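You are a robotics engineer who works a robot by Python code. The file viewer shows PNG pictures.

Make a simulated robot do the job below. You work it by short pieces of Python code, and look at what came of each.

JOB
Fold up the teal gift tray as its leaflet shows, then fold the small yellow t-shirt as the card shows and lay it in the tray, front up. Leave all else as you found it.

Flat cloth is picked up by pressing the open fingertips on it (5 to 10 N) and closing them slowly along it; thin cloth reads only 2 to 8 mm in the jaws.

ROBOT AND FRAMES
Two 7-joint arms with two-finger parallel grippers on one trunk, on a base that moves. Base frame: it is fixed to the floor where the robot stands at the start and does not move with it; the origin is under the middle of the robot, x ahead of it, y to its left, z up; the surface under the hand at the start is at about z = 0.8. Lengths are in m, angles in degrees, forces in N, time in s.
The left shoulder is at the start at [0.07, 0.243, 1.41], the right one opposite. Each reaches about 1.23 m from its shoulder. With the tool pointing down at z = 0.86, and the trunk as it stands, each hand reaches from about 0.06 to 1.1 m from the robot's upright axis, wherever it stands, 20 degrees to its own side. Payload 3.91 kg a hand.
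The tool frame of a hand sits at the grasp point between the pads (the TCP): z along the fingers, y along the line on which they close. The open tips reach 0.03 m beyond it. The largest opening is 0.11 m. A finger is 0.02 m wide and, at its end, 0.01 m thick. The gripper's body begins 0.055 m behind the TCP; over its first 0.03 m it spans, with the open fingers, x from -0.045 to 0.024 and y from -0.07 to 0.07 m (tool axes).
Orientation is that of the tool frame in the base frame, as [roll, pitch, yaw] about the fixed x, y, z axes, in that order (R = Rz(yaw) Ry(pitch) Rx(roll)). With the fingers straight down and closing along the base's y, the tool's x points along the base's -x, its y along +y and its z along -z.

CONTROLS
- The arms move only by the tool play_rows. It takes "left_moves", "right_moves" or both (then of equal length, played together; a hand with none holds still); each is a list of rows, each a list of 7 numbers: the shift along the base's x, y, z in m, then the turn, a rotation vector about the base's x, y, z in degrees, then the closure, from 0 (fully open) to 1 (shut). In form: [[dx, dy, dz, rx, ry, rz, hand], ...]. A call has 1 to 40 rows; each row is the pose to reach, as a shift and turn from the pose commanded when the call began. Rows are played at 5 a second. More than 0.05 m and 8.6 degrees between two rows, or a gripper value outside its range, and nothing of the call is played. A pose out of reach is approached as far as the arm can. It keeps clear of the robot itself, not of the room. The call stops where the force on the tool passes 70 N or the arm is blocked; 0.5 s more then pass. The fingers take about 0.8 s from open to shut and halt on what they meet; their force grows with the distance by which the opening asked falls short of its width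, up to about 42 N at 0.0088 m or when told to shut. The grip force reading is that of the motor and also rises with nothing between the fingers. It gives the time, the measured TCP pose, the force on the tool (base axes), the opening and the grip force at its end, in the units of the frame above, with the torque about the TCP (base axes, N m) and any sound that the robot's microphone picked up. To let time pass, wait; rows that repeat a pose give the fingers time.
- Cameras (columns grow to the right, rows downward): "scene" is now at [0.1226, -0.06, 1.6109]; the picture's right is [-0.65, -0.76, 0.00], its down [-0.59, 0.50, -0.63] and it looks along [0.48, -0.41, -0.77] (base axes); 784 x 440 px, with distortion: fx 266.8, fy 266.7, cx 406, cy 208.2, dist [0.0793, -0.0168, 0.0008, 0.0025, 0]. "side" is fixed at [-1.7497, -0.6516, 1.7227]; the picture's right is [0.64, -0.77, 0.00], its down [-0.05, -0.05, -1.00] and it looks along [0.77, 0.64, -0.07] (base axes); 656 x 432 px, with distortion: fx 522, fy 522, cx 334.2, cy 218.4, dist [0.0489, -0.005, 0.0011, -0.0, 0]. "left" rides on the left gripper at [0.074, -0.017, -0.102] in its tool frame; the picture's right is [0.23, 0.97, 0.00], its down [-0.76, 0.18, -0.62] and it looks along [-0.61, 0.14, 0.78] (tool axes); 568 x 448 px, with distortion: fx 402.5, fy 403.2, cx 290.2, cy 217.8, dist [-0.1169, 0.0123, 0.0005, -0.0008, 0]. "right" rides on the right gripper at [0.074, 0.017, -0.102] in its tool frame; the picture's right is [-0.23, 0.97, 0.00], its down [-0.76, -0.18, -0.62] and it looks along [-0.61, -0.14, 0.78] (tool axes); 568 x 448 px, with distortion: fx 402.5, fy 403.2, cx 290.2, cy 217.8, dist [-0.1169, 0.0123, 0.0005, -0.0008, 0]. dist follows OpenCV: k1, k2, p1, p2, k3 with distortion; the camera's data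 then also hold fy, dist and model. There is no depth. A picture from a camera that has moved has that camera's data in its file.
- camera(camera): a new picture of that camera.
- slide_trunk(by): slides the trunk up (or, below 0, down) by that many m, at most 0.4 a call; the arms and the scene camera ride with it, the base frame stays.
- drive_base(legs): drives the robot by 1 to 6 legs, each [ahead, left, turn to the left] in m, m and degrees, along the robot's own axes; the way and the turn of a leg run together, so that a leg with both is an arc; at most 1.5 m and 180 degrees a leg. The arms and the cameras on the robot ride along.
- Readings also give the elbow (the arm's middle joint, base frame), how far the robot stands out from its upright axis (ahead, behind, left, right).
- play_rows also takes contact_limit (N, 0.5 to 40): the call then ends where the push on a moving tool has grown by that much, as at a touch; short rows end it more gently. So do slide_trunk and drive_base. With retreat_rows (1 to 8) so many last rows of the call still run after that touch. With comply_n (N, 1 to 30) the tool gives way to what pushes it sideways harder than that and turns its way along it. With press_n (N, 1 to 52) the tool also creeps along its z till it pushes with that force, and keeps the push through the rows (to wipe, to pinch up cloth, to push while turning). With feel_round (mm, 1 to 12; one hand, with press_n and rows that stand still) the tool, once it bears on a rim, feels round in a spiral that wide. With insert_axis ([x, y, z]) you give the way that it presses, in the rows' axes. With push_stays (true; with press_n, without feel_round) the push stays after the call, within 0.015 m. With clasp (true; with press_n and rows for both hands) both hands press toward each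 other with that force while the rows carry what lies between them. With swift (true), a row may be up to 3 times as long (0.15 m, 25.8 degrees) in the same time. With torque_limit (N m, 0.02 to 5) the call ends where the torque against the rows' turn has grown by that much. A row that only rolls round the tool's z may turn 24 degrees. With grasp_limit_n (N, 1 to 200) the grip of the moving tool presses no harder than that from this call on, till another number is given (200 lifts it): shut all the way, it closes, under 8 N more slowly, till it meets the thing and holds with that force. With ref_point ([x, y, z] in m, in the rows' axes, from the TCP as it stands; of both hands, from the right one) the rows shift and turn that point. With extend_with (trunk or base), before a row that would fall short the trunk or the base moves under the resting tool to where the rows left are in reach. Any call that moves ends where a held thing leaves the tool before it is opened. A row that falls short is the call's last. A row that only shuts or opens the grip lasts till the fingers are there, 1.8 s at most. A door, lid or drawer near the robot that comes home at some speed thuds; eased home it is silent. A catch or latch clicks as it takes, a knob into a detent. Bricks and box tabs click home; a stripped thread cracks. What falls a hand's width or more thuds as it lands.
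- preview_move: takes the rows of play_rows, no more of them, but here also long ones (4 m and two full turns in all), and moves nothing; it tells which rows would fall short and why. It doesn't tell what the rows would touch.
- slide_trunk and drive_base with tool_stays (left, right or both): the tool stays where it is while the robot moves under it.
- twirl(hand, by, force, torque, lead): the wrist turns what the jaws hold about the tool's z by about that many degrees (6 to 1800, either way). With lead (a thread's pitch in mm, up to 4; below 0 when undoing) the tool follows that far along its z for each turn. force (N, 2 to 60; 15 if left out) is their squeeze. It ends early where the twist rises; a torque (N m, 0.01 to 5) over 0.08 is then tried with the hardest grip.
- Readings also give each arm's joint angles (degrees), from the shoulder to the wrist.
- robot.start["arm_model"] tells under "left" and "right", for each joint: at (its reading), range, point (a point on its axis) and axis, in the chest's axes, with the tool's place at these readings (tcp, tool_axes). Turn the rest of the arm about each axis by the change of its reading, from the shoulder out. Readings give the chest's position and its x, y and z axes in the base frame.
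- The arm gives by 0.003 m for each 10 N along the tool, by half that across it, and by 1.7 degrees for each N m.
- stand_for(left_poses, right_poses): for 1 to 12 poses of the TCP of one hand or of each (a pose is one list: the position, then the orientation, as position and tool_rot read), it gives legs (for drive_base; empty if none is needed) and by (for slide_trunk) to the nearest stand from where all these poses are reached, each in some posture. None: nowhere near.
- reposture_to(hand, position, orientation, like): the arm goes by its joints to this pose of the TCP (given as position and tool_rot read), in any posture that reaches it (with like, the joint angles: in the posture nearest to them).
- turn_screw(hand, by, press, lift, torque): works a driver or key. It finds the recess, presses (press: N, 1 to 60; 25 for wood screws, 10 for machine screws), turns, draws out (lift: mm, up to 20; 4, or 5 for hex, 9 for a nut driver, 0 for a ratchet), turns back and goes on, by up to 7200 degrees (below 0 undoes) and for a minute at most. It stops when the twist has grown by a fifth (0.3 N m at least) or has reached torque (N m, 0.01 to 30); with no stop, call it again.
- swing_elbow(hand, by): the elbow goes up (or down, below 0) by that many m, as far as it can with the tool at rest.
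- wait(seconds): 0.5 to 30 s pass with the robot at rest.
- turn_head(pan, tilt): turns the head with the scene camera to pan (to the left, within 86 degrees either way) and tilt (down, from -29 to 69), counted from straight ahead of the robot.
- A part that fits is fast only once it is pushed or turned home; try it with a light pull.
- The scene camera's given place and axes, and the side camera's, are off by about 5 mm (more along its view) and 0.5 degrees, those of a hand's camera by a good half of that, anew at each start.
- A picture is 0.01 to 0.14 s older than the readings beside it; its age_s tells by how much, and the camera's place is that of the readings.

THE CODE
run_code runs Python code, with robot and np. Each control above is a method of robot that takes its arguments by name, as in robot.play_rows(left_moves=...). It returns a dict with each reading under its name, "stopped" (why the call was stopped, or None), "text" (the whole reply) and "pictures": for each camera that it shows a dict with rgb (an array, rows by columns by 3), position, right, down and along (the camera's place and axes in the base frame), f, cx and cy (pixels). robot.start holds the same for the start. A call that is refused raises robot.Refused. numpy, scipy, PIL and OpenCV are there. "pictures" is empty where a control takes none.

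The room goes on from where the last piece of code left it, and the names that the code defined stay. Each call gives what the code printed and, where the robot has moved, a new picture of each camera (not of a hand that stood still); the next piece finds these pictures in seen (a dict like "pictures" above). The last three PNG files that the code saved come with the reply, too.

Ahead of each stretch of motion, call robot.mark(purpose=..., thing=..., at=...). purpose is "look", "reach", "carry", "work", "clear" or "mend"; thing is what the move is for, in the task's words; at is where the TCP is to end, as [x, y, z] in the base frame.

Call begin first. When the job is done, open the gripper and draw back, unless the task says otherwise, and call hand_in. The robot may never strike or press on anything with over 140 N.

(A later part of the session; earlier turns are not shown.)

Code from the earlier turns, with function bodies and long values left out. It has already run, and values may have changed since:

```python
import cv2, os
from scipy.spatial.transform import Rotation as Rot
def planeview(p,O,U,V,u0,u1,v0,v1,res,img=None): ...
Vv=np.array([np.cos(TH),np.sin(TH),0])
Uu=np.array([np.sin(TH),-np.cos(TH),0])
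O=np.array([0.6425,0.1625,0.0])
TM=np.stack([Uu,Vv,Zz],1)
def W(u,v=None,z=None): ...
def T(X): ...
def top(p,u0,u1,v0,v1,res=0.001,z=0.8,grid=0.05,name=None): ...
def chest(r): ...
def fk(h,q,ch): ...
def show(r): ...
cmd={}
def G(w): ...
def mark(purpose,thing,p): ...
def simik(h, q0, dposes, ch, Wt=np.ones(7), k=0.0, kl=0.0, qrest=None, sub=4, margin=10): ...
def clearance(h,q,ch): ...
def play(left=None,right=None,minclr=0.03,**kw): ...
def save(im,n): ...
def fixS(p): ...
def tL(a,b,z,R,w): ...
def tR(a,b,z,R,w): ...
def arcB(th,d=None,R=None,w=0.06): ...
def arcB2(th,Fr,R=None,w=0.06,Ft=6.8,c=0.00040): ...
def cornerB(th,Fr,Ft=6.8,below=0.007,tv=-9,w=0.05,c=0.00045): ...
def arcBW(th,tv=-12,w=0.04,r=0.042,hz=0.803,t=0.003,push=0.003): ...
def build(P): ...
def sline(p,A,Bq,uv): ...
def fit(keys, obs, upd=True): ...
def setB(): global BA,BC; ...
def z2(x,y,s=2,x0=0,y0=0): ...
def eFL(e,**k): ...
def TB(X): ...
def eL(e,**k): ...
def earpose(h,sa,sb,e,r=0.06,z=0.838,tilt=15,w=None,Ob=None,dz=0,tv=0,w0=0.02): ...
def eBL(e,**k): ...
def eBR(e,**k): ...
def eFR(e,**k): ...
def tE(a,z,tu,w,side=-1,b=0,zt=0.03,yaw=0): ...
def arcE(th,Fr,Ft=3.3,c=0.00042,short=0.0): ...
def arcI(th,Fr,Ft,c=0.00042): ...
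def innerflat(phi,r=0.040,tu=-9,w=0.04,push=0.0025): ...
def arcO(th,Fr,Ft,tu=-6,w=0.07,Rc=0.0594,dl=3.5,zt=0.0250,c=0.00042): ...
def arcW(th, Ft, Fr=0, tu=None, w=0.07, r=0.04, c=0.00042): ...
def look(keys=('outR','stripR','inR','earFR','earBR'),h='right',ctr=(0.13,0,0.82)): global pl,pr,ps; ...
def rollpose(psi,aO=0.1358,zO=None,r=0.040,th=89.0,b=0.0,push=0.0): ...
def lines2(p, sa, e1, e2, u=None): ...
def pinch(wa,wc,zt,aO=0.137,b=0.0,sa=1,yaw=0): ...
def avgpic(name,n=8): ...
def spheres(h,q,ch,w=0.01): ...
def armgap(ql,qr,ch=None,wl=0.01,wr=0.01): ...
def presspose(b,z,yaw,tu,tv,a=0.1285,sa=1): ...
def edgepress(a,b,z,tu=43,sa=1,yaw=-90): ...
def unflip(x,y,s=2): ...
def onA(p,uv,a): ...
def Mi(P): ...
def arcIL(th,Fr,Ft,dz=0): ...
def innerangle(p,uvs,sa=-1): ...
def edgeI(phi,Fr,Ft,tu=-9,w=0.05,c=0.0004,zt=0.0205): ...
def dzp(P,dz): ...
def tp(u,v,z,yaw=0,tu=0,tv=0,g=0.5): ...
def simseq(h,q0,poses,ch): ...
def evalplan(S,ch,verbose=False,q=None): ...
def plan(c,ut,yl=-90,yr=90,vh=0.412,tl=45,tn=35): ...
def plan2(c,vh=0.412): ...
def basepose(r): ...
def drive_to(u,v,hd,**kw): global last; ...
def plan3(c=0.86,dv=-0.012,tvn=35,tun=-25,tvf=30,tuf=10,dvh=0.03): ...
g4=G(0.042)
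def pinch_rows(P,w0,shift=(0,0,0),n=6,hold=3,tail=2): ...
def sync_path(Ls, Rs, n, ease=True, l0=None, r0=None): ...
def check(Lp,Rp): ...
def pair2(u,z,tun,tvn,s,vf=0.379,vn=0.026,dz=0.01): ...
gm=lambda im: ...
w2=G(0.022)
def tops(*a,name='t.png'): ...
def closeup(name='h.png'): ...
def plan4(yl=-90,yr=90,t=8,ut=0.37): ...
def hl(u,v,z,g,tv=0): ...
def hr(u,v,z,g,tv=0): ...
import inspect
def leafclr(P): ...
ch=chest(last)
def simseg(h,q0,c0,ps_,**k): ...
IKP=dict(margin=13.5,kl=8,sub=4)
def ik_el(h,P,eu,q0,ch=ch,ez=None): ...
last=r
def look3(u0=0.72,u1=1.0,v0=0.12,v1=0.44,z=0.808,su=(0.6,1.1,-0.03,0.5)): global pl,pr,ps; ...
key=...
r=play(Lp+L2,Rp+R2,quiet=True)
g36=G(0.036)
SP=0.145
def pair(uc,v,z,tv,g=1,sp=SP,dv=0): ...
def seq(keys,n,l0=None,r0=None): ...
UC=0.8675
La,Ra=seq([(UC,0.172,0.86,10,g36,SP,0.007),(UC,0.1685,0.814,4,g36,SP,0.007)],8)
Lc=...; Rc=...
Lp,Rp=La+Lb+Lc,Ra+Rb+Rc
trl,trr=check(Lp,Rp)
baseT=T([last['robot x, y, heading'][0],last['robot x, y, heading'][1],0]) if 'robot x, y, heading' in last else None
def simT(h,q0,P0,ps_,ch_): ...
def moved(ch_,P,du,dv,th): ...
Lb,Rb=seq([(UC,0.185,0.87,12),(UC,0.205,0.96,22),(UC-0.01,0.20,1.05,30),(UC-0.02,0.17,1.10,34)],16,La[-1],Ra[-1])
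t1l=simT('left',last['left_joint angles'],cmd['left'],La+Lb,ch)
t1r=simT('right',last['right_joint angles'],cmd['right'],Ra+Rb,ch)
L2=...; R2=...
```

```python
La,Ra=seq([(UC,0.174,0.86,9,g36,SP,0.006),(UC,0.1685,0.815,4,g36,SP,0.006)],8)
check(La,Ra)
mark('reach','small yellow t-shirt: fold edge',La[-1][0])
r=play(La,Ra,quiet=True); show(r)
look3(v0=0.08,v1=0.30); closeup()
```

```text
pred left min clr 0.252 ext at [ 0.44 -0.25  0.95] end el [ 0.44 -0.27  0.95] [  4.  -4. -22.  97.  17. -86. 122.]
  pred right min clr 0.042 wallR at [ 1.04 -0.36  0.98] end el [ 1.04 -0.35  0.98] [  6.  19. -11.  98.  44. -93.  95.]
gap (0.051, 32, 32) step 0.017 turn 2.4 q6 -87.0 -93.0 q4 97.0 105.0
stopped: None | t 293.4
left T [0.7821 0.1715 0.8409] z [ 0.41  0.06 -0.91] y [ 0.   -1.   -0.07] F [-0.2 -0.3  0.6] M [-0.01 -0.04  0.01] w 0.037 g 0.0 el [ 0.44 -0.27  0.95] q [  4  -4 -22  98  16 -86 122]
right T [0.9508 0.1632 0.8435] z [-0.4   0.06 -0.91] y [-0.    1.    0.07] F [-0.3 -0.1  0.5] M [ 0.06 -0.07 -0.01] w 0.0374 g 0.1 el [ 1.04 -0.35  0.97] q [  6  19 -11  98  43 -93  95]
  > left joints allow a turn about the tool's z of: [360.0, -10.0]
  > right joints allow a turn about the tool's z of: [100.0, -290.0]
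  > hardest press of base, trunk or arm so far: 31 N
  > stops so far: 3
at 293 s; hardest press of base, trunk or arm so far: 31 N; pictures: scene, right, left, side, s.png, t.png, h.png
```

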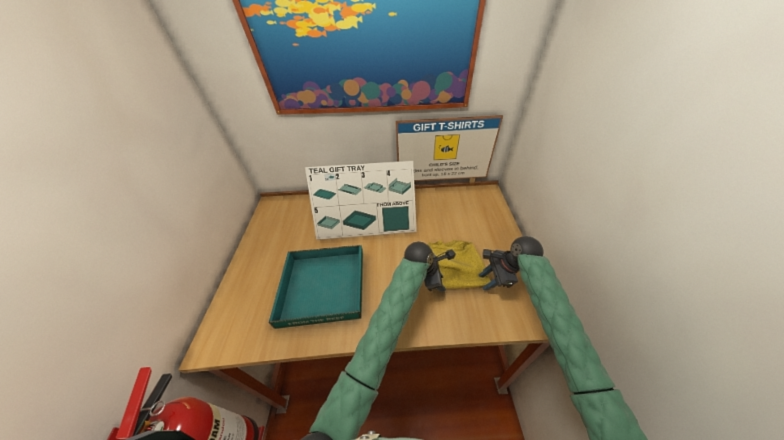

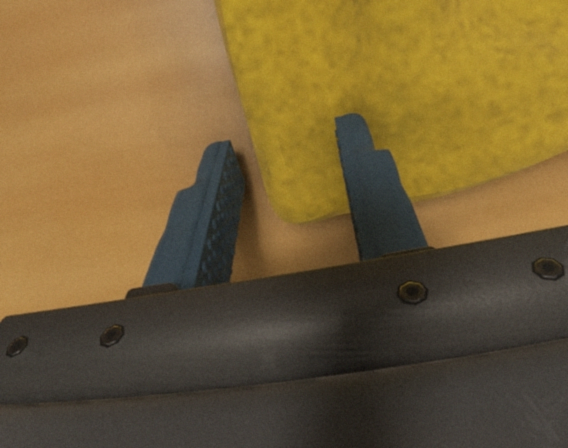

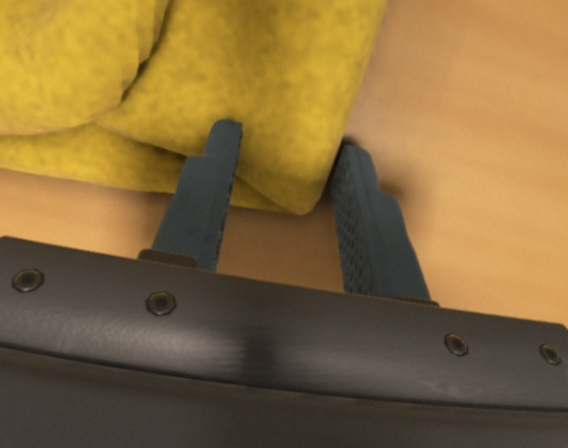

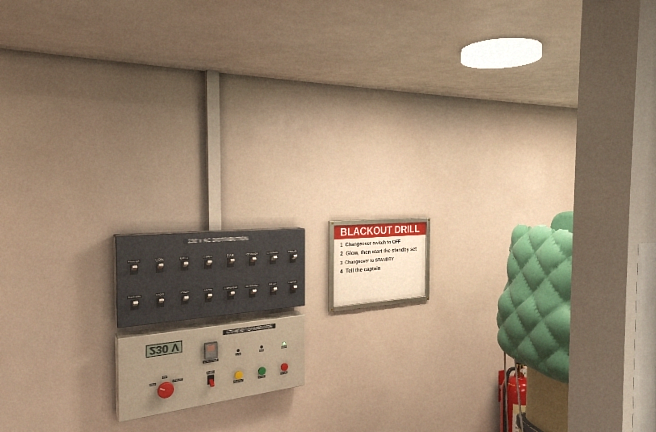

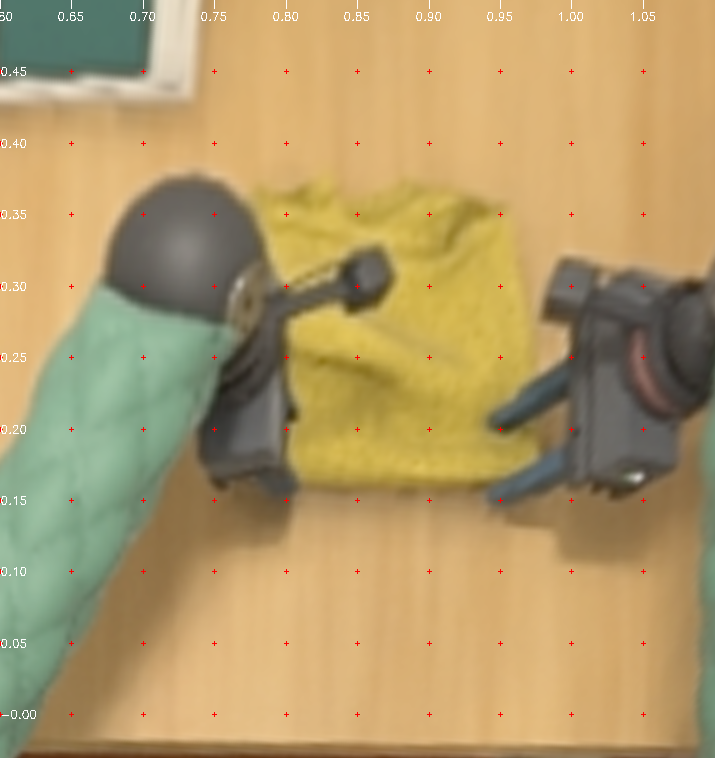

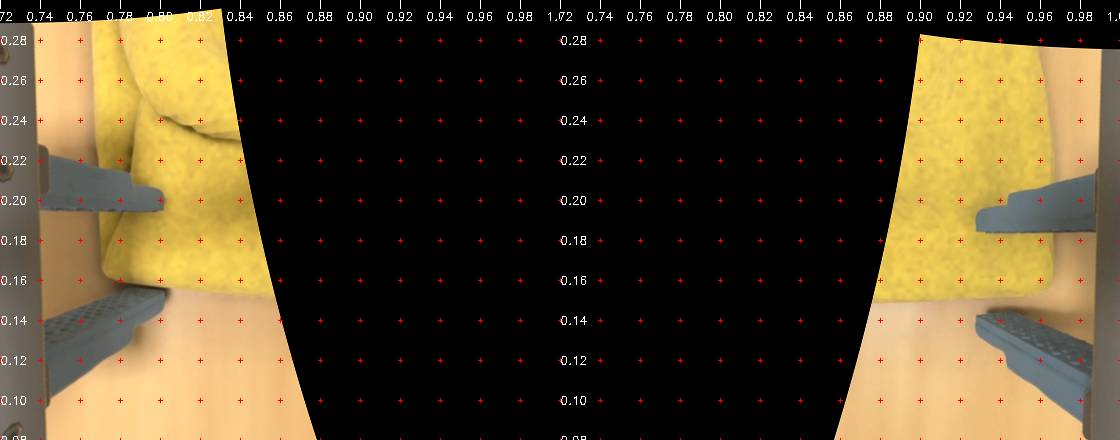

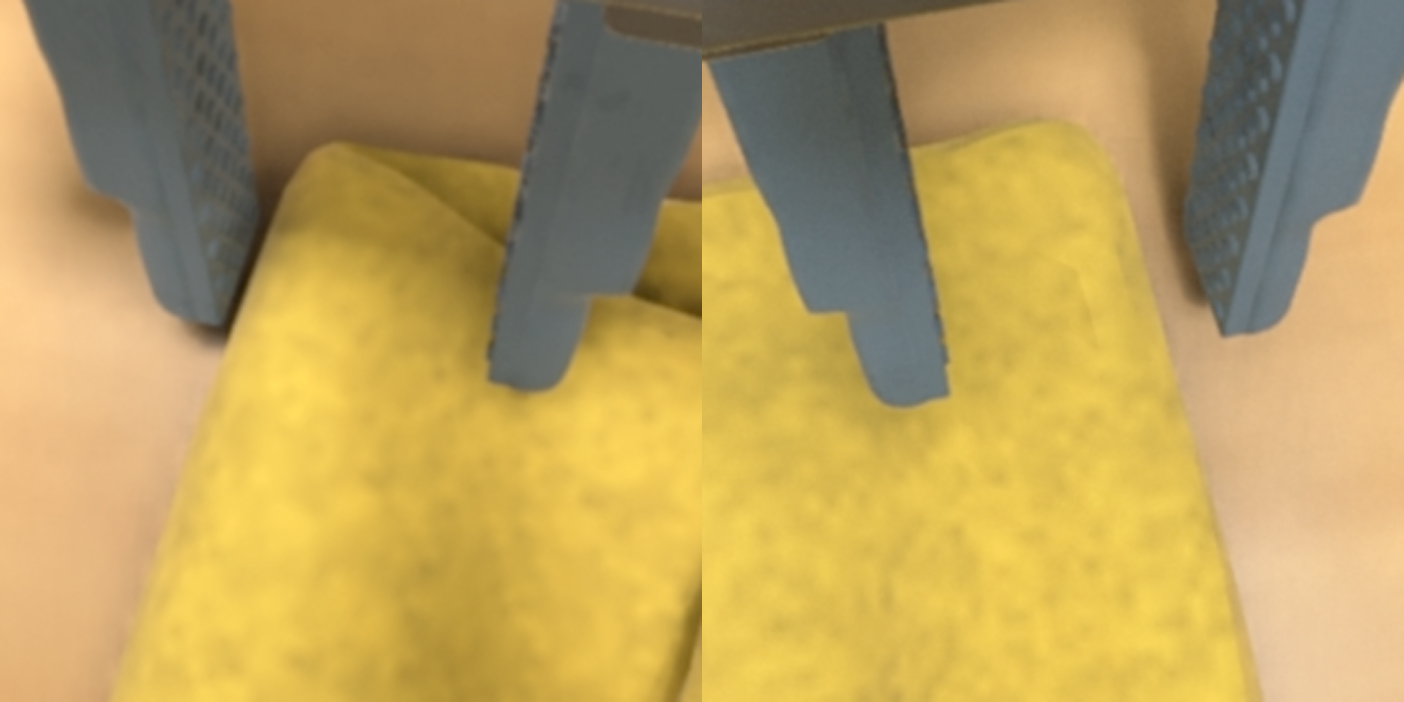

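```python
PL=cmd['left']; PR=cmd['right']
PR=(PR[0]+[0,0.005,-0.002],PR[1],PR[2]); PL=(PL[0]+[0,0.001,0],PL[1],PL[2])
mark('reach','small yellow t-shirt: pinch the fold edge',PL[0]+[0,0.006,-0.006])
r=play(left=pinch_rows(PL,0.036,(0,0.006,0),n=6,hold=4,tail=3),right=pinch_rows(PR,0.036,(0,0.006,0),n=6,hold=4,tail=3),press_n=8,quiet=True); show(r)
look3(v0=0.08,v1=0.30); closeup()
```

```text
stopped: None | t 301.9
left T [0.7859 0.1783 0.8359] z [ 0.41  0.06 -0.91] y [ 0.   -1.   -0.06] F [-1.3 -1.5  7.1] M [ 0.03 -0.07 -0.01] w 0.0078 g 8.4 el [ 0.45 -0.26  0.95] q [  5  -4 -22  96  16 -86 122]
right T [0.9482 0.1738 0.8378] z [-0.41  0.06 -0.91] y [0.   1.   0.07] F [-0.3 -1.5  8.6] M [ 0.09 -0.1  -0.01] w 0.0083 g 13.9 el [ 1.04 -0.34  0.97] q [  7  18 -11  96  43 -93  95]
  > left joints allow a turn about the tool's z of: [360.0, -10.0]
  > right joints allow a turn about the tool's z of: [100.0, -290.0]
  > hardest press of base, trunk or arm so far: 31 N
  > stops so far: 3
at 302 s; hardest press of base, trunk or arm so far: 31 N; pictures: scene, right, left, side, s.png, t.png, h.png
```

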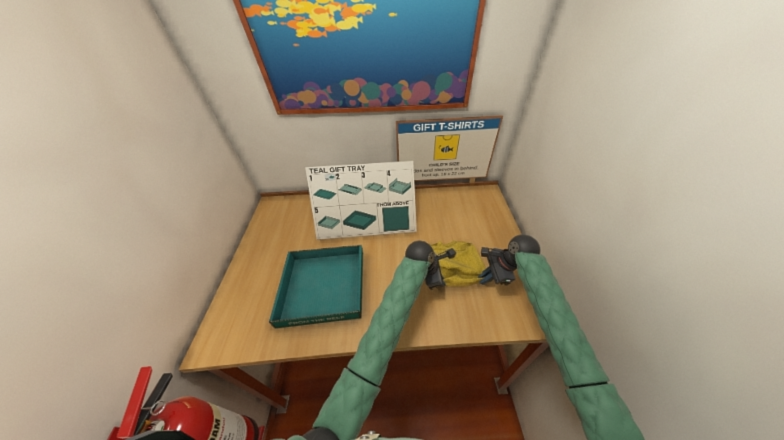

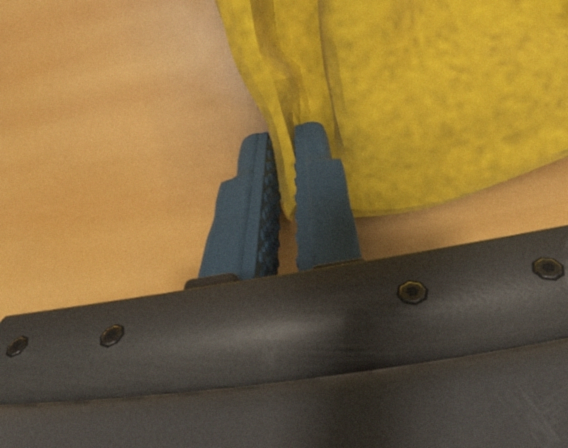

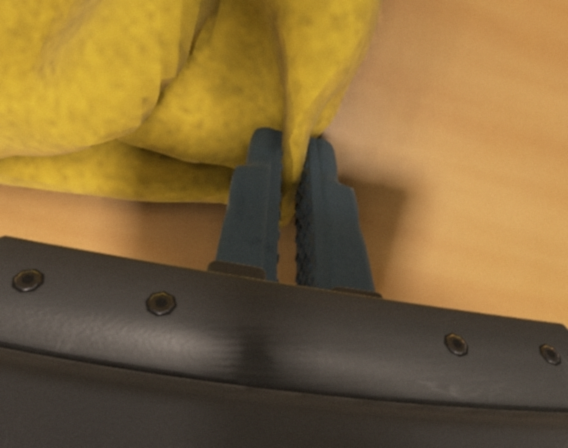

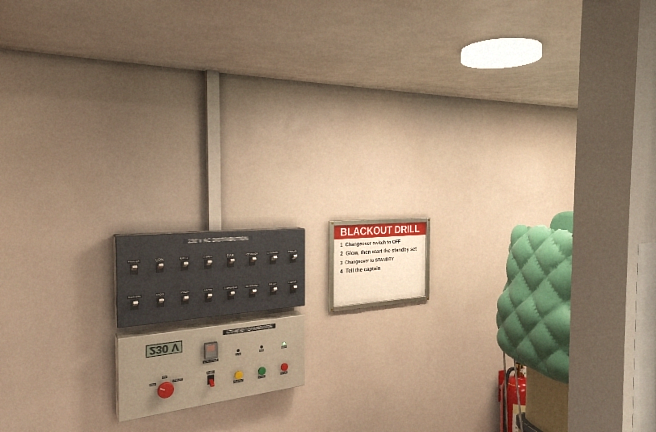

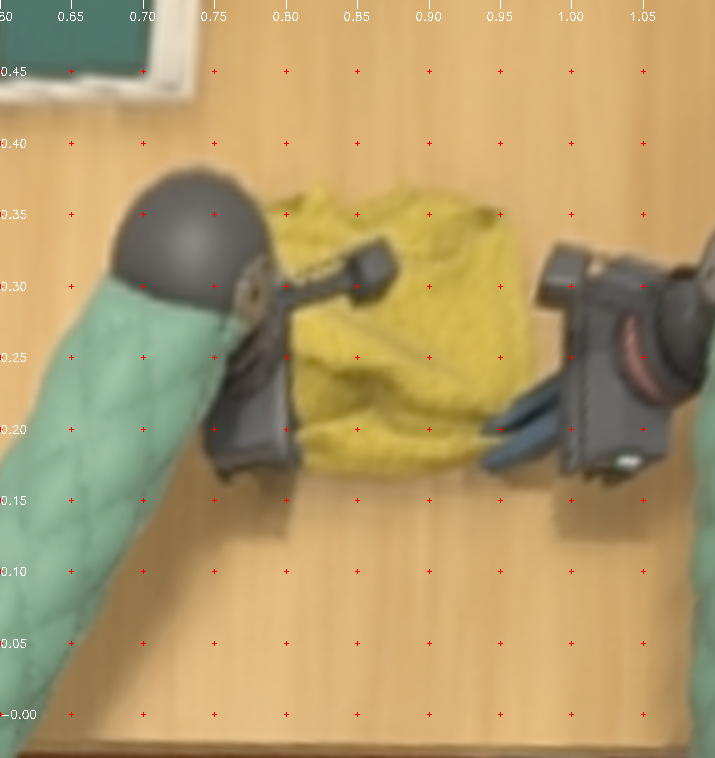

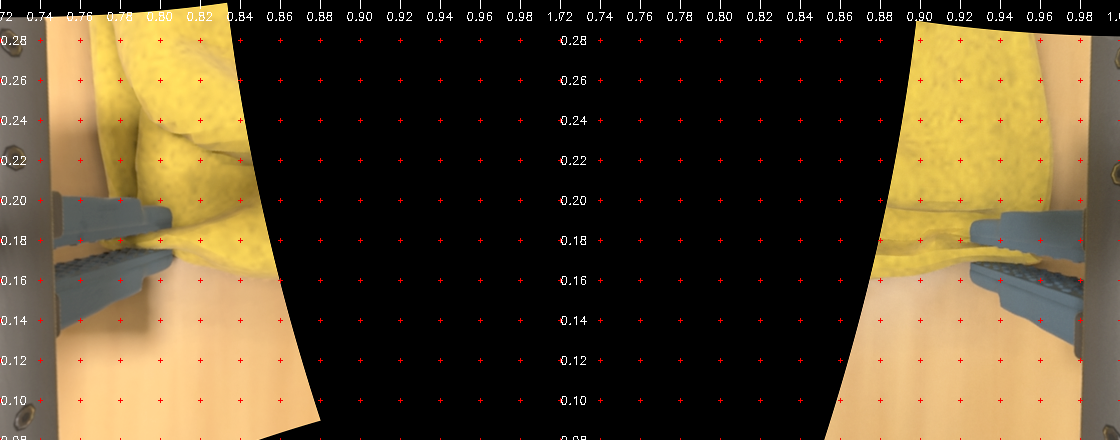

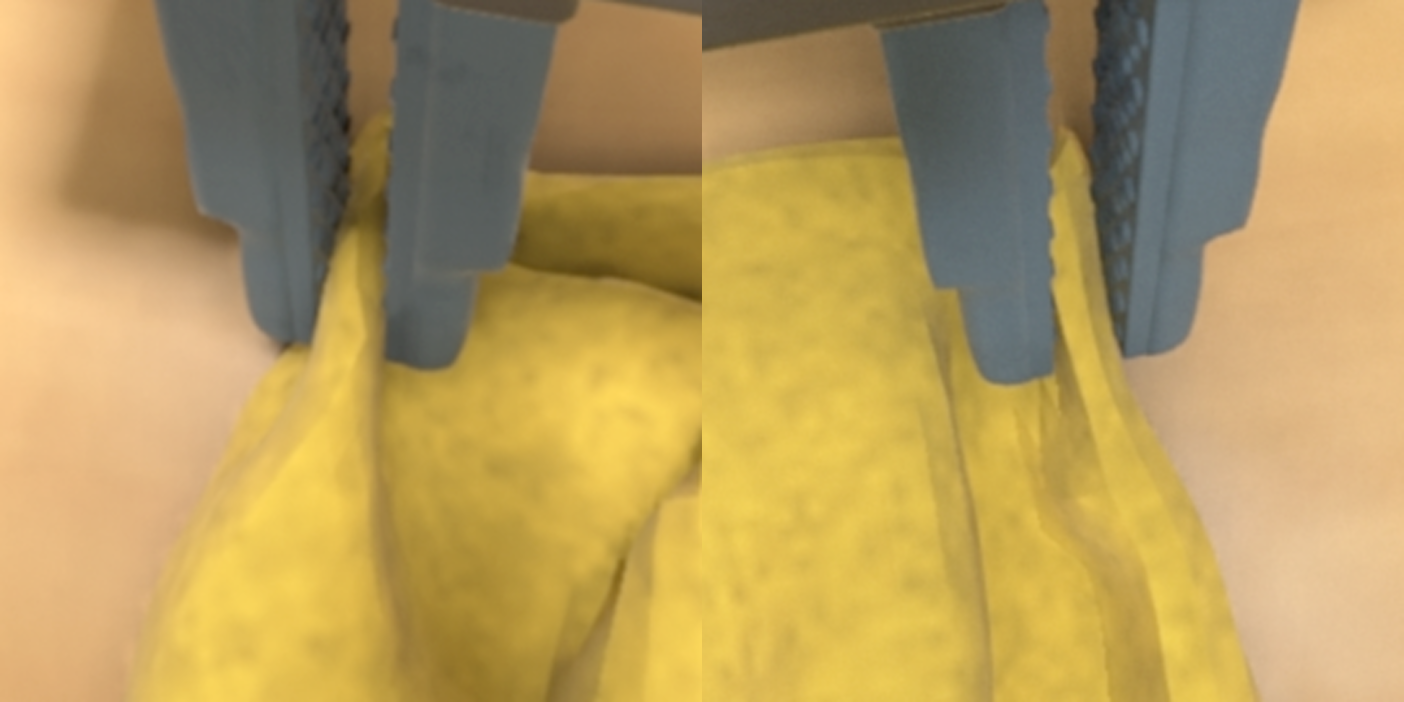

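```python
tl=cmd['left'][0]+cmd['left'][1]@[0,0,0.03]; tr=cmd['right'][0]+cmd['right'][1]@[0,0,0.03]; print(tl,tr,cmd['left'][2],cmd['right'][2])
Lp=[];Rp=[]
for dz,dv in ((0.001,0),(0.003,0),(0.007,0),(0.016,0.001),(0.030,0.005),(0.045,0.010),(0.056,0.015)):
    Lp.append(hl(tl[0]-dz*0.03,tl[1]+dv,tl[2]+dz,1.0,4+dz*140)); Rp.append(hr(tr[0]+dz*0.03,tr[1]+dv,tr[2]+dz,1.0,4+dz*140))
check(Lp,Rp)
mark('carry','folded t-shirt to the tray',[0.30,0.315,0.855])
r=play(Lp,Rp,quiet=True); show(r)
look3(v0=0.08,v1=0.40); closeup()
```

```text
[0.7982 0.1801 0.8086] [0.9359 0.1757 0.8105] 1.0 1.0
  pred left min clr 0.258 ext at [ 0.44 -0.26  0.95] end el [ 0.44 -0.26  0.95] [  5.  -3. -23. 102.  13. -85. 122.]
  pred right min clr 0.046 wallR at [ 1.04 -0.35  0.98] end el [ 1.04 -0.35  0.98] [  6.  19. -10. 102.  43. -91.  94.]
gap (0.052, 32, 32) step 0.015 turn 2.1 q6 -85.0 -93.0 q4 96.0 102.0
stopped: None | t 304.0
left T [0.7836 0.1895 0.8888] z [ 0.41  0.19 -0.89] y [ 0.   -0.98 -0.21] F [0.  0.  0.2] M [-0.03 -0.03  0.  ] w 0.0077 g 6.8 el [ 0.44 -0.26  0.95] q [  4  -3 -23 102  13 -84 122]
right T [0.9496 0.1856 0.8897] z [-0.4   0.19 -0.89] y [0.   0.98 0.21] F [-0.9 -0.4 -0.1] M [ 0.06 -0.09 -0.02] w 0.0078 g 10.9 el [ 1.04 -0.35  0.98] q [  6  19 -10 102  43 -91  94]
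  > left joints allow a turn about the tool's z of: [360.0, -10.0]
  > right joints allow a turn about the tool's z of: [100.0, -290.0]
  > hardest press of base, trunk or arm so far: 31 N
  > stops so far: 3
at 304 s; hardest press of base, trunk or arm so far: 31 N; pictures: scene, right, left, side, s.png, t.png, h.png
```

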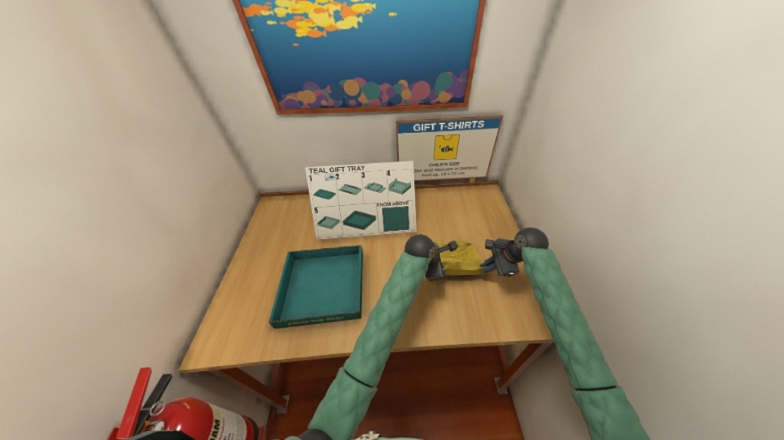

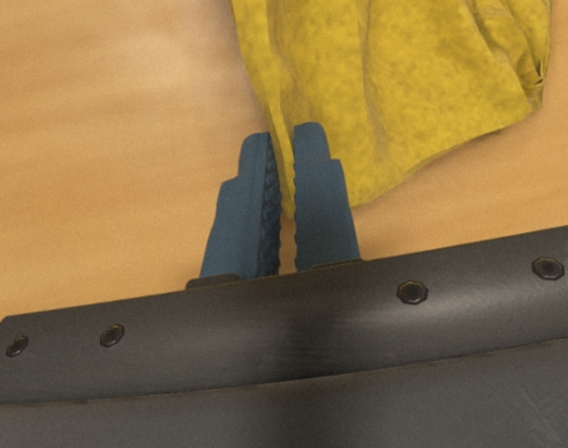

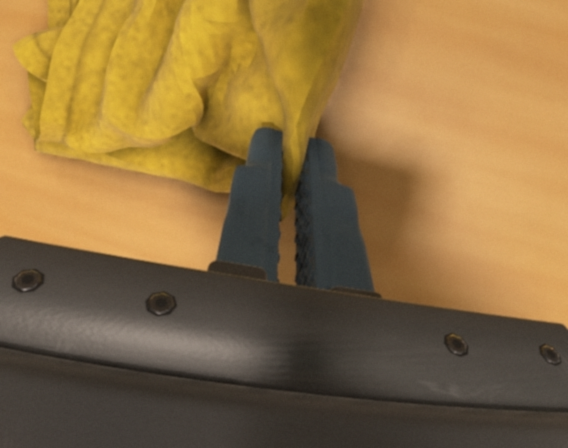

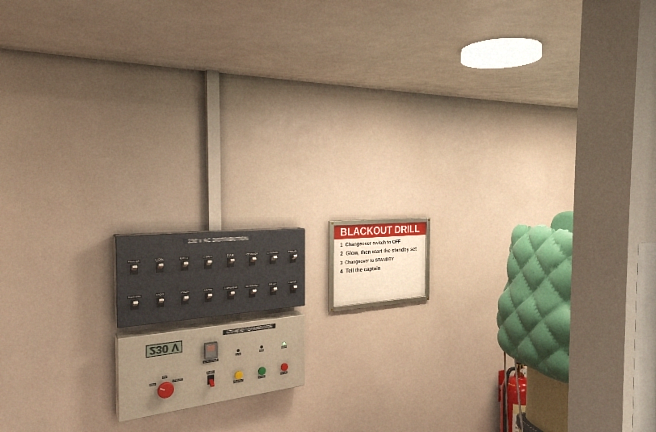

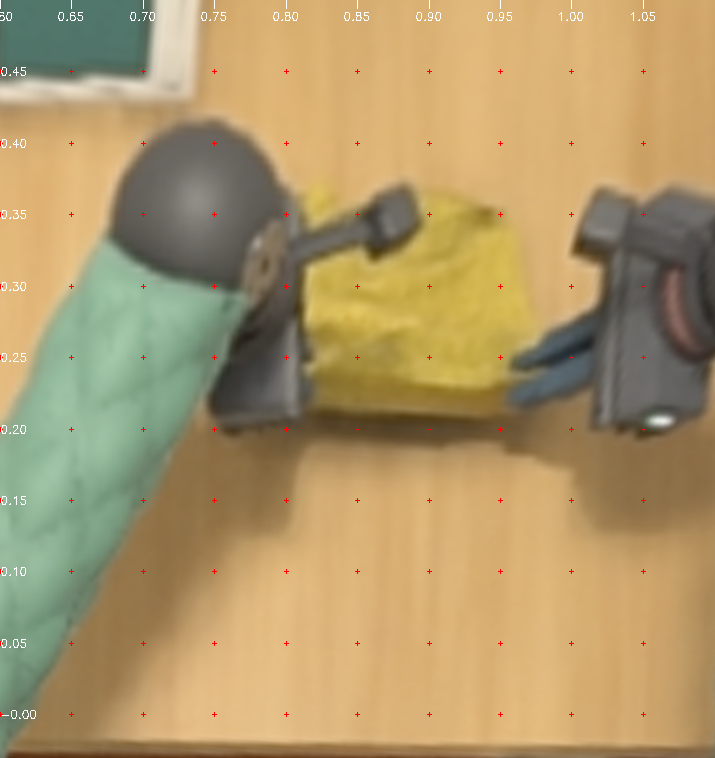

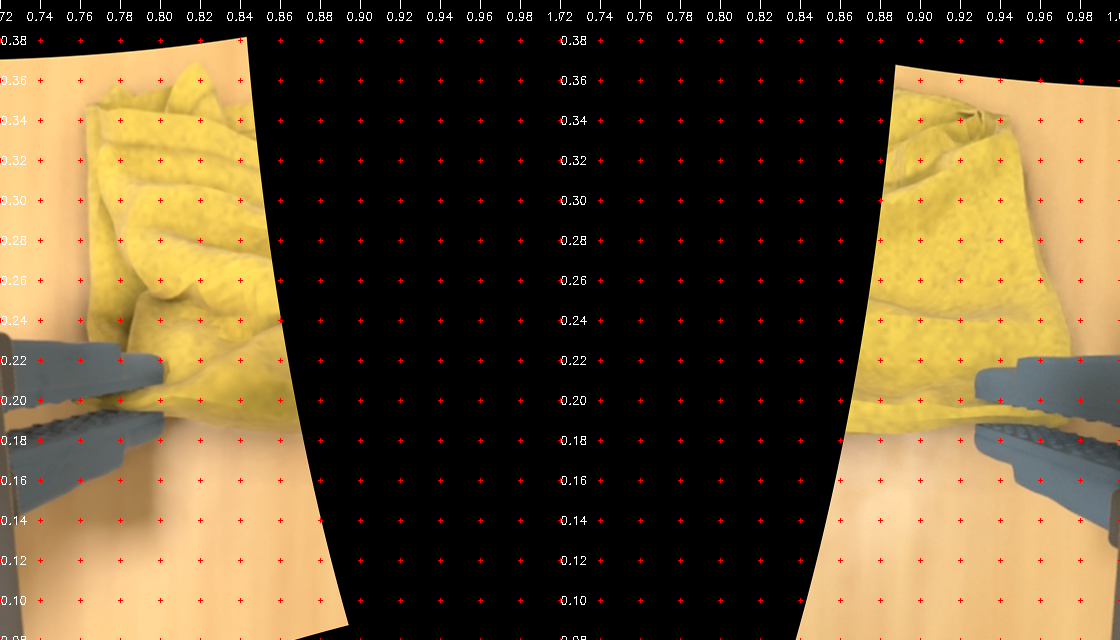

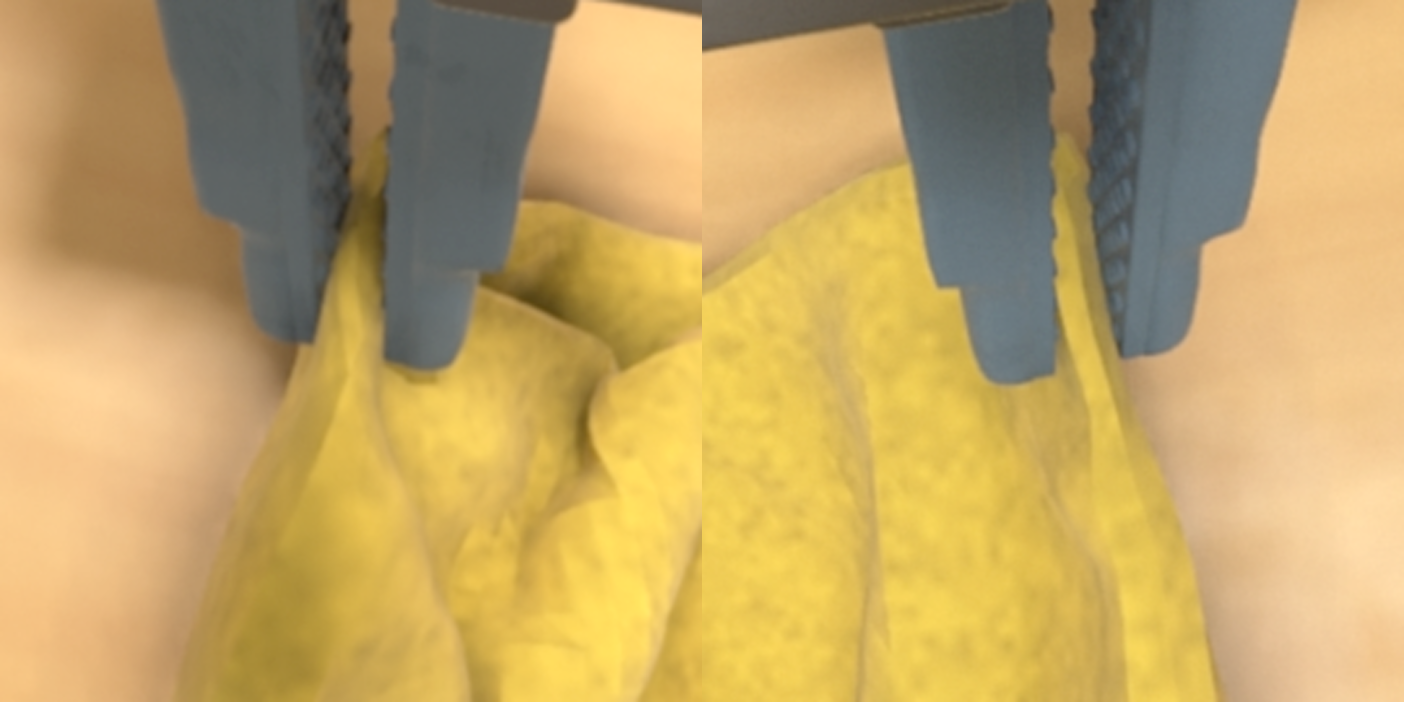

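```python
SP=0.141
Lb,Rb=seq([(0.865,0.215,0.93,20,1,SP,0.003),(0.858,0.225,1.0,27,1,SP,0.001),(0.845,0.205,1.06,32,1,SP),(0.825,0.14,1.10,35,1,SP)],16)
trl,trr=check(Lb,Rb)
print([ (float(T(fk('right',q,ch)[2][3])[0].round(3)),int(q[5])) for q in trr])
assert trr[:,5].min()>-97 and trl[:,5].min()>-98
mark('carry','folded t-shirt to the tray',Lb[-1][0])
r=play(Lb,Rb,quiet=True); show(r)
ps=fixS(avgpic('scene')); pl=avgpic('left'); pr=avgpic('right')
save(cv2.resize(gm(ps['rgb'])[180:340,380:580],None,fx=5,fy=5,interpolation=cv2.INTER_CUBIC),'s.png')
save(np.hstack([gm(pl['rgb']),gm(pr['rgb'])]),'lr.png')
```

```text
pred left min clr 0.232 ext at [ 0.41 -0.27  0.94] end el [ 0.41 -0.27  0.94] [  3.   0. -30. 131.   0. -92. 122.]
  pred right min clr 0.043 wallR at [ 1.04 -0.33  0.98] end el [ 1.04 -0.38  0.97] [  2.  19.  -4. 131.  42. -91. 100.]
gap (0.055, 32, 32) step 0.028 turn 2.6 q6 -92.0 -91.0 q4 103.0 131.0
[(1.039, -90), (1.039, -90), (1.04, -89), (1.04, -89), (1.04, -88), (1.041, -88), (1.042, -88), (1.042, -88), (1.043, -89), (1.043, -89), (1.042, -89), (1.042, -90), (1.042, -90), (1.041, -91), (1.041, -91), (1.04, -91)]
stopped: None | t 307.7
left T [0.7421 0.1237 1.1197] z [ 0.41  0.53 -0.75] y [-0.   -0.82 -0.58] F [0.  0.8 0.1] M [-0.14  0.01 -0.06] w 0.0075 g 6.6 el [ 0.41 -0.27  0.94] q [  3   0 -30 132   0 -92 122]
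right T [0.9071 0.1247 1.1193] z [-0.4   0.52 -0.75] y [0.   0.82 0.57] F [-1.4 -0.3 -0.1] M [ 0.04 -0.15 -0.06] w 0.0075 g 9.9 el [ 1.04 -0.38  0.97] q [  3  19  -4 131  42 -92 100]
  > left joints allow a turn about the tool's z of: [360.0, -10.0]
  > right joints allow a turn about the tool's z of: [80.0, -320.0]
  > hardest press of base, trunk or arm so far: 31 N
  > stops so far: 3
at 308 s; hardest press of base, trunk or arm so far: 31 N; pictures: scene, right, left, side, s.png, lr.png
```

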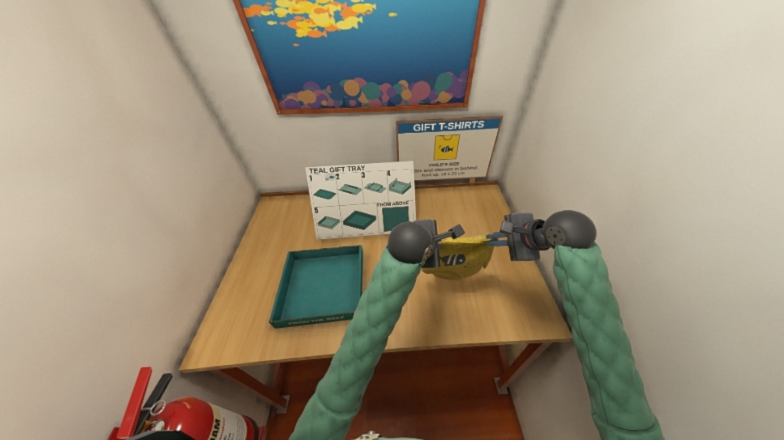

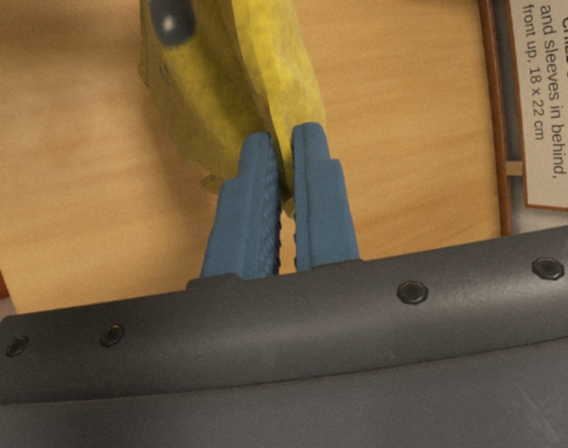

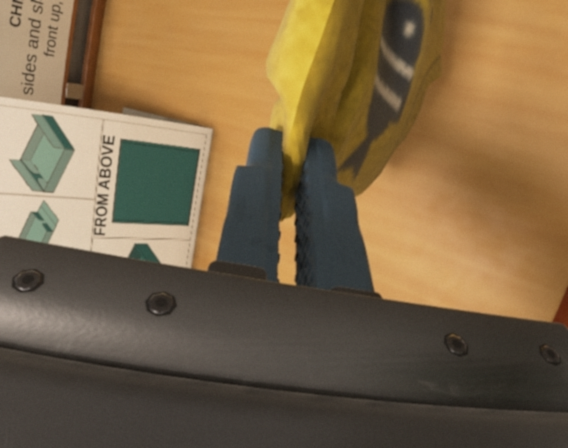

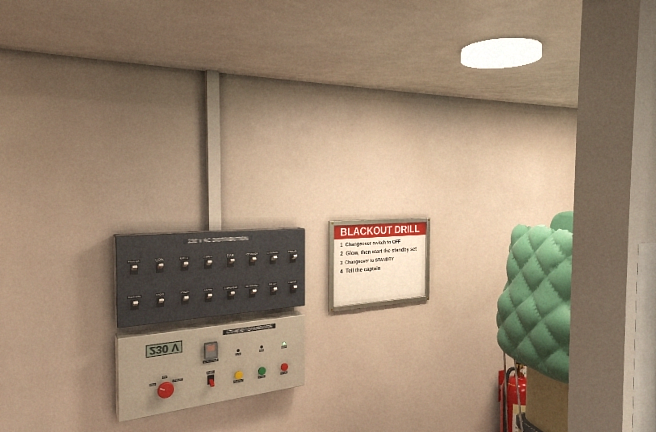

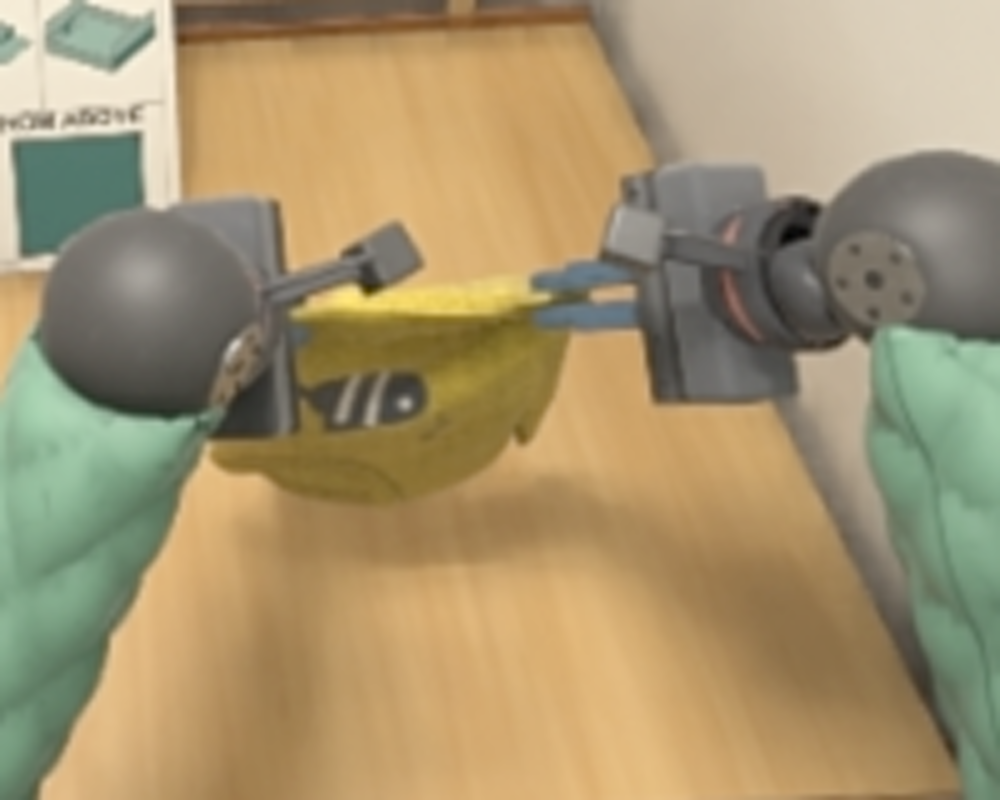

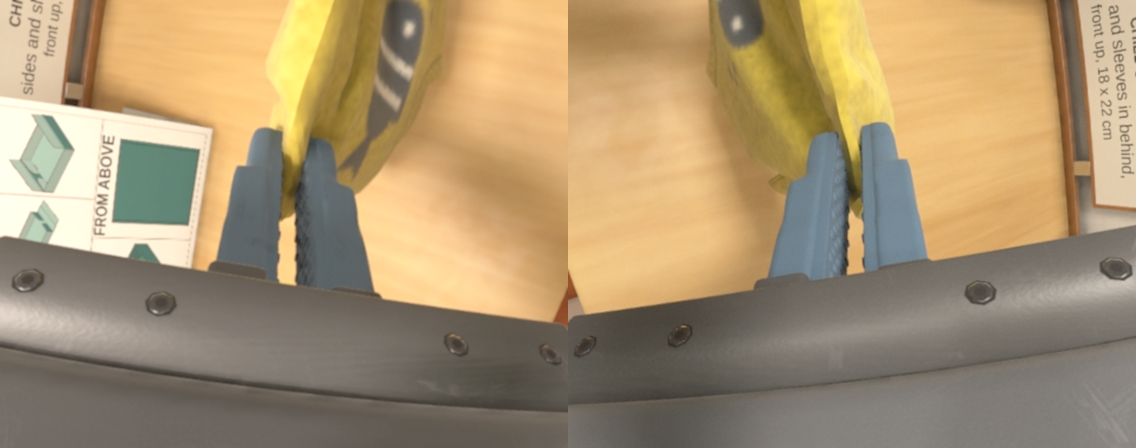

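```python
def front(p,v,u0,u1,z0,z1,res=0.0005):
    im=planeview(dict(p,rgb=gm(p['rgb'])),O+Vv*v,Uu,np.array([0,0,1.]),u0,u1,z0,z1,res).copy()
    for u in np.arange(np.ceil(u0/0.02)*0.02,u1,0.02):
        x=int((u-u0)/res); cv2.putText(im,'%.2f'%u,(x-14,12),0,0.36,(255,255,255),1)
        for z in np.arange(np.ceil(z0/0.02)*0.02,z1,0.02): cv2.drawMarker(im,(x,int((z1-z)/res)),(255,0,0),cv2.MARKER_CROSS,4,1)
    for z in np.arange(np.ceil(z0/0.02)*0.02,z1,0.02): cv2.putText(im,'%.2f'%z,(0,int((z1-z)/res)+4),0,0.36,(255,255,255),1)
    return im
save(np.hstack([front(ps,0.135,0.68,0.98,0.80,1.14),front(ps,0.15,0.68,0.98,0.80,1.14)]),'s.png')
a=cv2.resize(gm(pr['rgb'])[0:240,110:350],None,fx=2.8,fy=2.8,interpolation=cv2.INTER_CUBIC); b=cv2.resize(gm(pl['rgb'])[0:240,230:470],None,fx=2.8,fy=2.8,interpolation=cv2.INTER_CUBIC); save(np.hstack([b,a]),'h.png')
ch=chest(last)
lay=[(0.37,0.10,1.005,24,1,SP),(0.37,0.15,0.955,18,1,SP),(0.37,0.20,0.905,10,1,SP),(0.37,0.25,0.855,3,1,SP),(0.37,0.315,0.828,-3,1,SP)]
for du,dv,th in ((0,-0.03,30),(0,-0.03,37),(0,-0.03,44),(0.03,-0.03,40),(0.03,-0.06,40),(0.05,-0.03,48),(0,-0.06,35)):
    ch2,(Pl,Pr)=moved(ch,[cmd['left'],cmd['right']],du,dv,th)
    L2,R2=seq([(0.372,0.04,1.085,33,1,SP),(0.372,0.045,1.045,29,1,SP)],14,Pl,Pr)
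    L3,R3=seq(lay,14,L2[-1],R2[-1])
    a=simT('left',last['left_joint angles'],Pl,L2+L3,ch2); b=simT('right',last['right_joint angles'],Pr,R2+R3,ch2)
    cl=[clearance('left',q,ch2) for q in a]; i=np.argmin([c[0] for c in cl])
    print((du,dv,th),'hands',((Pl[0]+Pr[0])/2).round(2),'L clr %.3f %s'%cl[i][:2],cl[i][2].round(2),'R %.3f'%min(clearance('right',q,ch2)[0] for q in b),'gap',min(armgap(x,y,ch2) for x,y in zip(a[::2],b[::2]))[0],'\n   L',a.min(0).round().astype(int),a.max(0).round().astype(int),'R',b.min(0).round().astype(int),b.max(0).round().astype(int))
```

```text
(0, -0.03, 30) hands [0.51 0.13 1.12] L clr 0.052 lever [ 0.2  -0.33  0.99] R 0.140 gap 0.048 
   L [  2   1 -29  61   2 -95  91] [ 34  19 -11 135  45 -92 121] R [ -7   0 -28  82  -7 -94 101] [ 18  18  -6 139  40 -91 127]
(0, -0.03, 37) hands [0.44 0.11 1.12] L clr 0.065 lever [ 0.22 -0.33  1.  ] R 0.171 gap 0.046 
   L [  3  -3 -29  53   2 -95  89] [ 38  15 -18 133  44 -92 121] R [-10   2 -22  87  -8 -94 101] [ 15  18   0 142  40 -91 129]
(0, -0.03, 44) hands [0.37 0.09 1.12] L clr 0.075 lever [ 0.23 -0.3   1.02] R 0.205 gap 0.042 
   L [  3 -10 -33  45   2 -96  86] [ 41  11 -25 132  43 -90 121] R [-14   3 -15  90  -7 -93 101] [ 11  18   6 145  40 -90 130]
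(0.03, -0.03, 40) hands [0.44 0.1  1.12] L clr 0.077 lever [ 0.24 -0.3   1.02] R 0.157 gap 0.044 
   L [  3  -5 -30  48   2 -95  85] [ 41  15 -19 132  46 -91 121] R [ -9   1 -22  87 -10 -94 101] [ 14  18   1 141  40 -90 131]
(0.03, -0.06, 40) hands [0.44 0.07 1.12] L clr 0.081 lever [ 0.24 -0.34  1.02] R 0.158 gap 0.044 
   L [  4  -8 -30  39   2 -95  83] [ 45  13 -19 131  45 -88 121] R [ -7   2 -19  82  -7 -94 101] [ 17  18   2 139  40 -90 130]
(0.05, -0.03, 48) hands [0.39 0.07 1.12] L clr 0.092 lever [ 0.26 -0.33  1.02] R 0.181 gap 0.041 
   L [  4 -12 -37  35   2 -96  81] [ 47  11 -24 131  46 -87 121] R [-12   1 -16  90 -10 -94 101] [ 11  18   8 143  40 -90 133]
(0, -0.06, 35) hands [0.46 0.09 1.12] L clr 0.066 lever [ 0.22 -0.3   1.02] R 0.162 gap 0.046 
   L [  3  -3 -29  48   2 -95  87] [ 41  15 -17 132  43 -90 121] R [ -7   2 -21  81  -5 -94 101] [ 19  18  -1 139  40 -91 128]
at 308 s; hardest press of base, trunk or arm so far: 31 N; pictures: s.png, h.png
```

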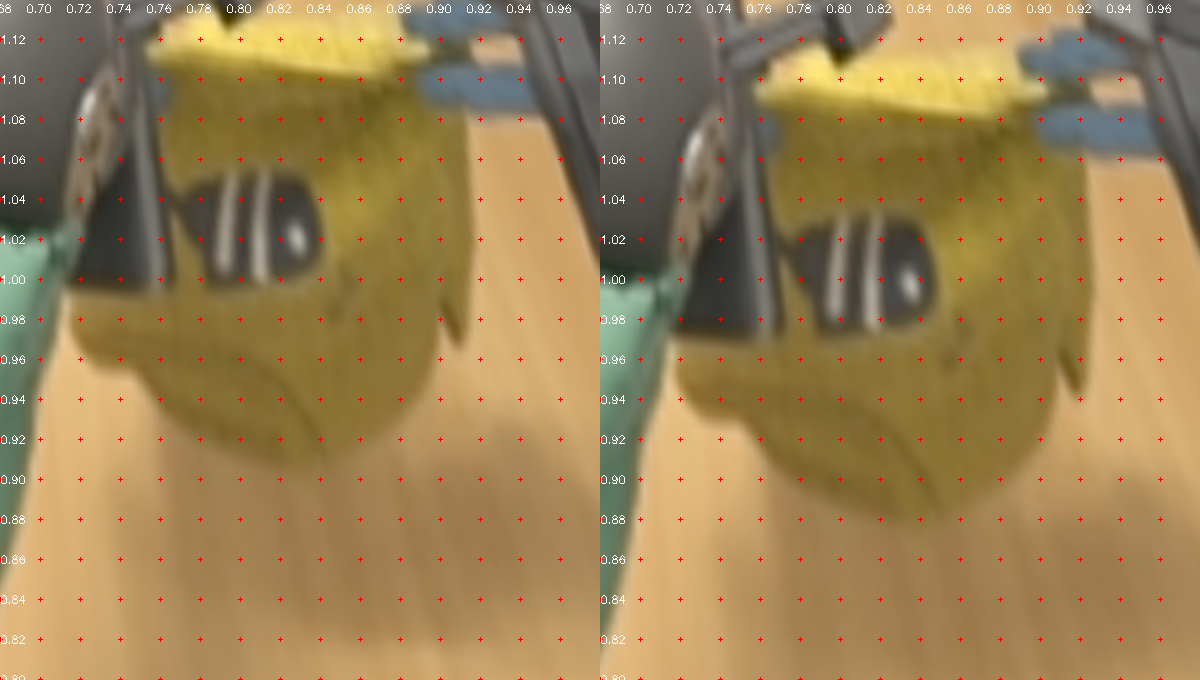

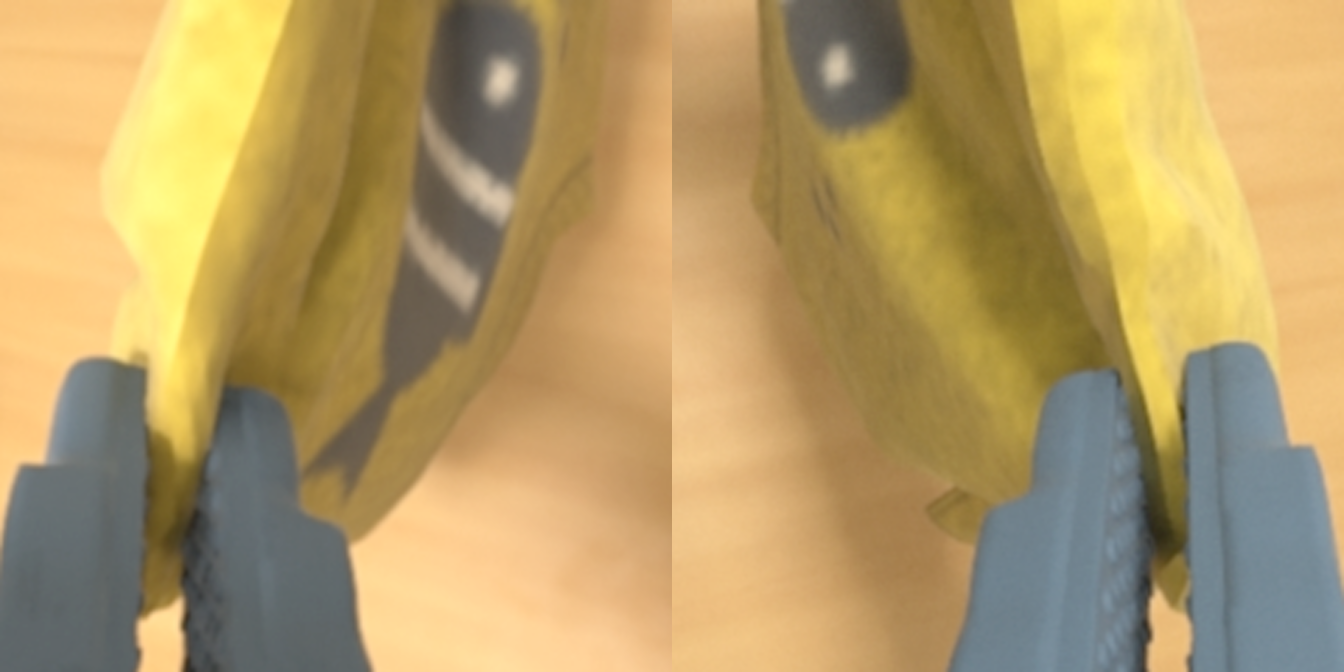

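```python
u0,v0,h0=basepose(last); print(u0,v0,h0)
mark('carry','folded t-shirt to the tray',[0.37,0.08,1.12])
r=drive_to(u0+0.012,v0-0.035,h0+38)
ch=chest(last)
ps=fixS(avgpic('scene')); pl=avgpic('left'); pr=avgpic('right')
top(dict(ps,rgb=gm(ps['rgb'])),0.15,0.65,-0.03,0.45,0.0007,0.856,0.05,'s.png')
pl2=dict(pl,rgb=gm(pl['rgb'])); pr2=dict(pr,rgb=gm(pr['rgb']))
tops((pl2,0.2,0.55,0.02,0.40,0.0006,0.856,0.02),(pr2,0.2,0.55,0.02,0.40,0.0006,0.856,0.02))
```

```text
0.6099580152701689 -0.43823379560193254 -9.7
leg [-0.037 -0.006] 38.0
stopped: None | t 310.3
left T [0.3798 0.0512 1.1201] z [-0.    0.67 -0.75] y [ 0.5  -0.65 -0.58] F [-0.9  0.2  0.1] M [-0.06 -0.11 -0.11] w 0.0074 g 6.5 el [ 0.36 -0.46  0.94] q [  3   0 -30 131   0 -92 122]
right T [0.5093 0.153  1.1197] z [-0.64  0.17 -0.75] y [-0.5   0.65  0.57] F [-0.5 -0.9 -0.5] M [ 0.11  0.02 -0.06] w 0.0074 g 9.5 el [ 0.93 -0.16  0.97] q [  2  19  -4 131  42 -92 100]
  > hardest press of base, trunk or arm so far: 31 N
  > stops so far: 3
base [ 0.622 -0.473 28.1  ]
at 311 s; hardest press of base, trunk or arm so far: 31 N; pictures: scene, right, left, side, s.png, t.png
```

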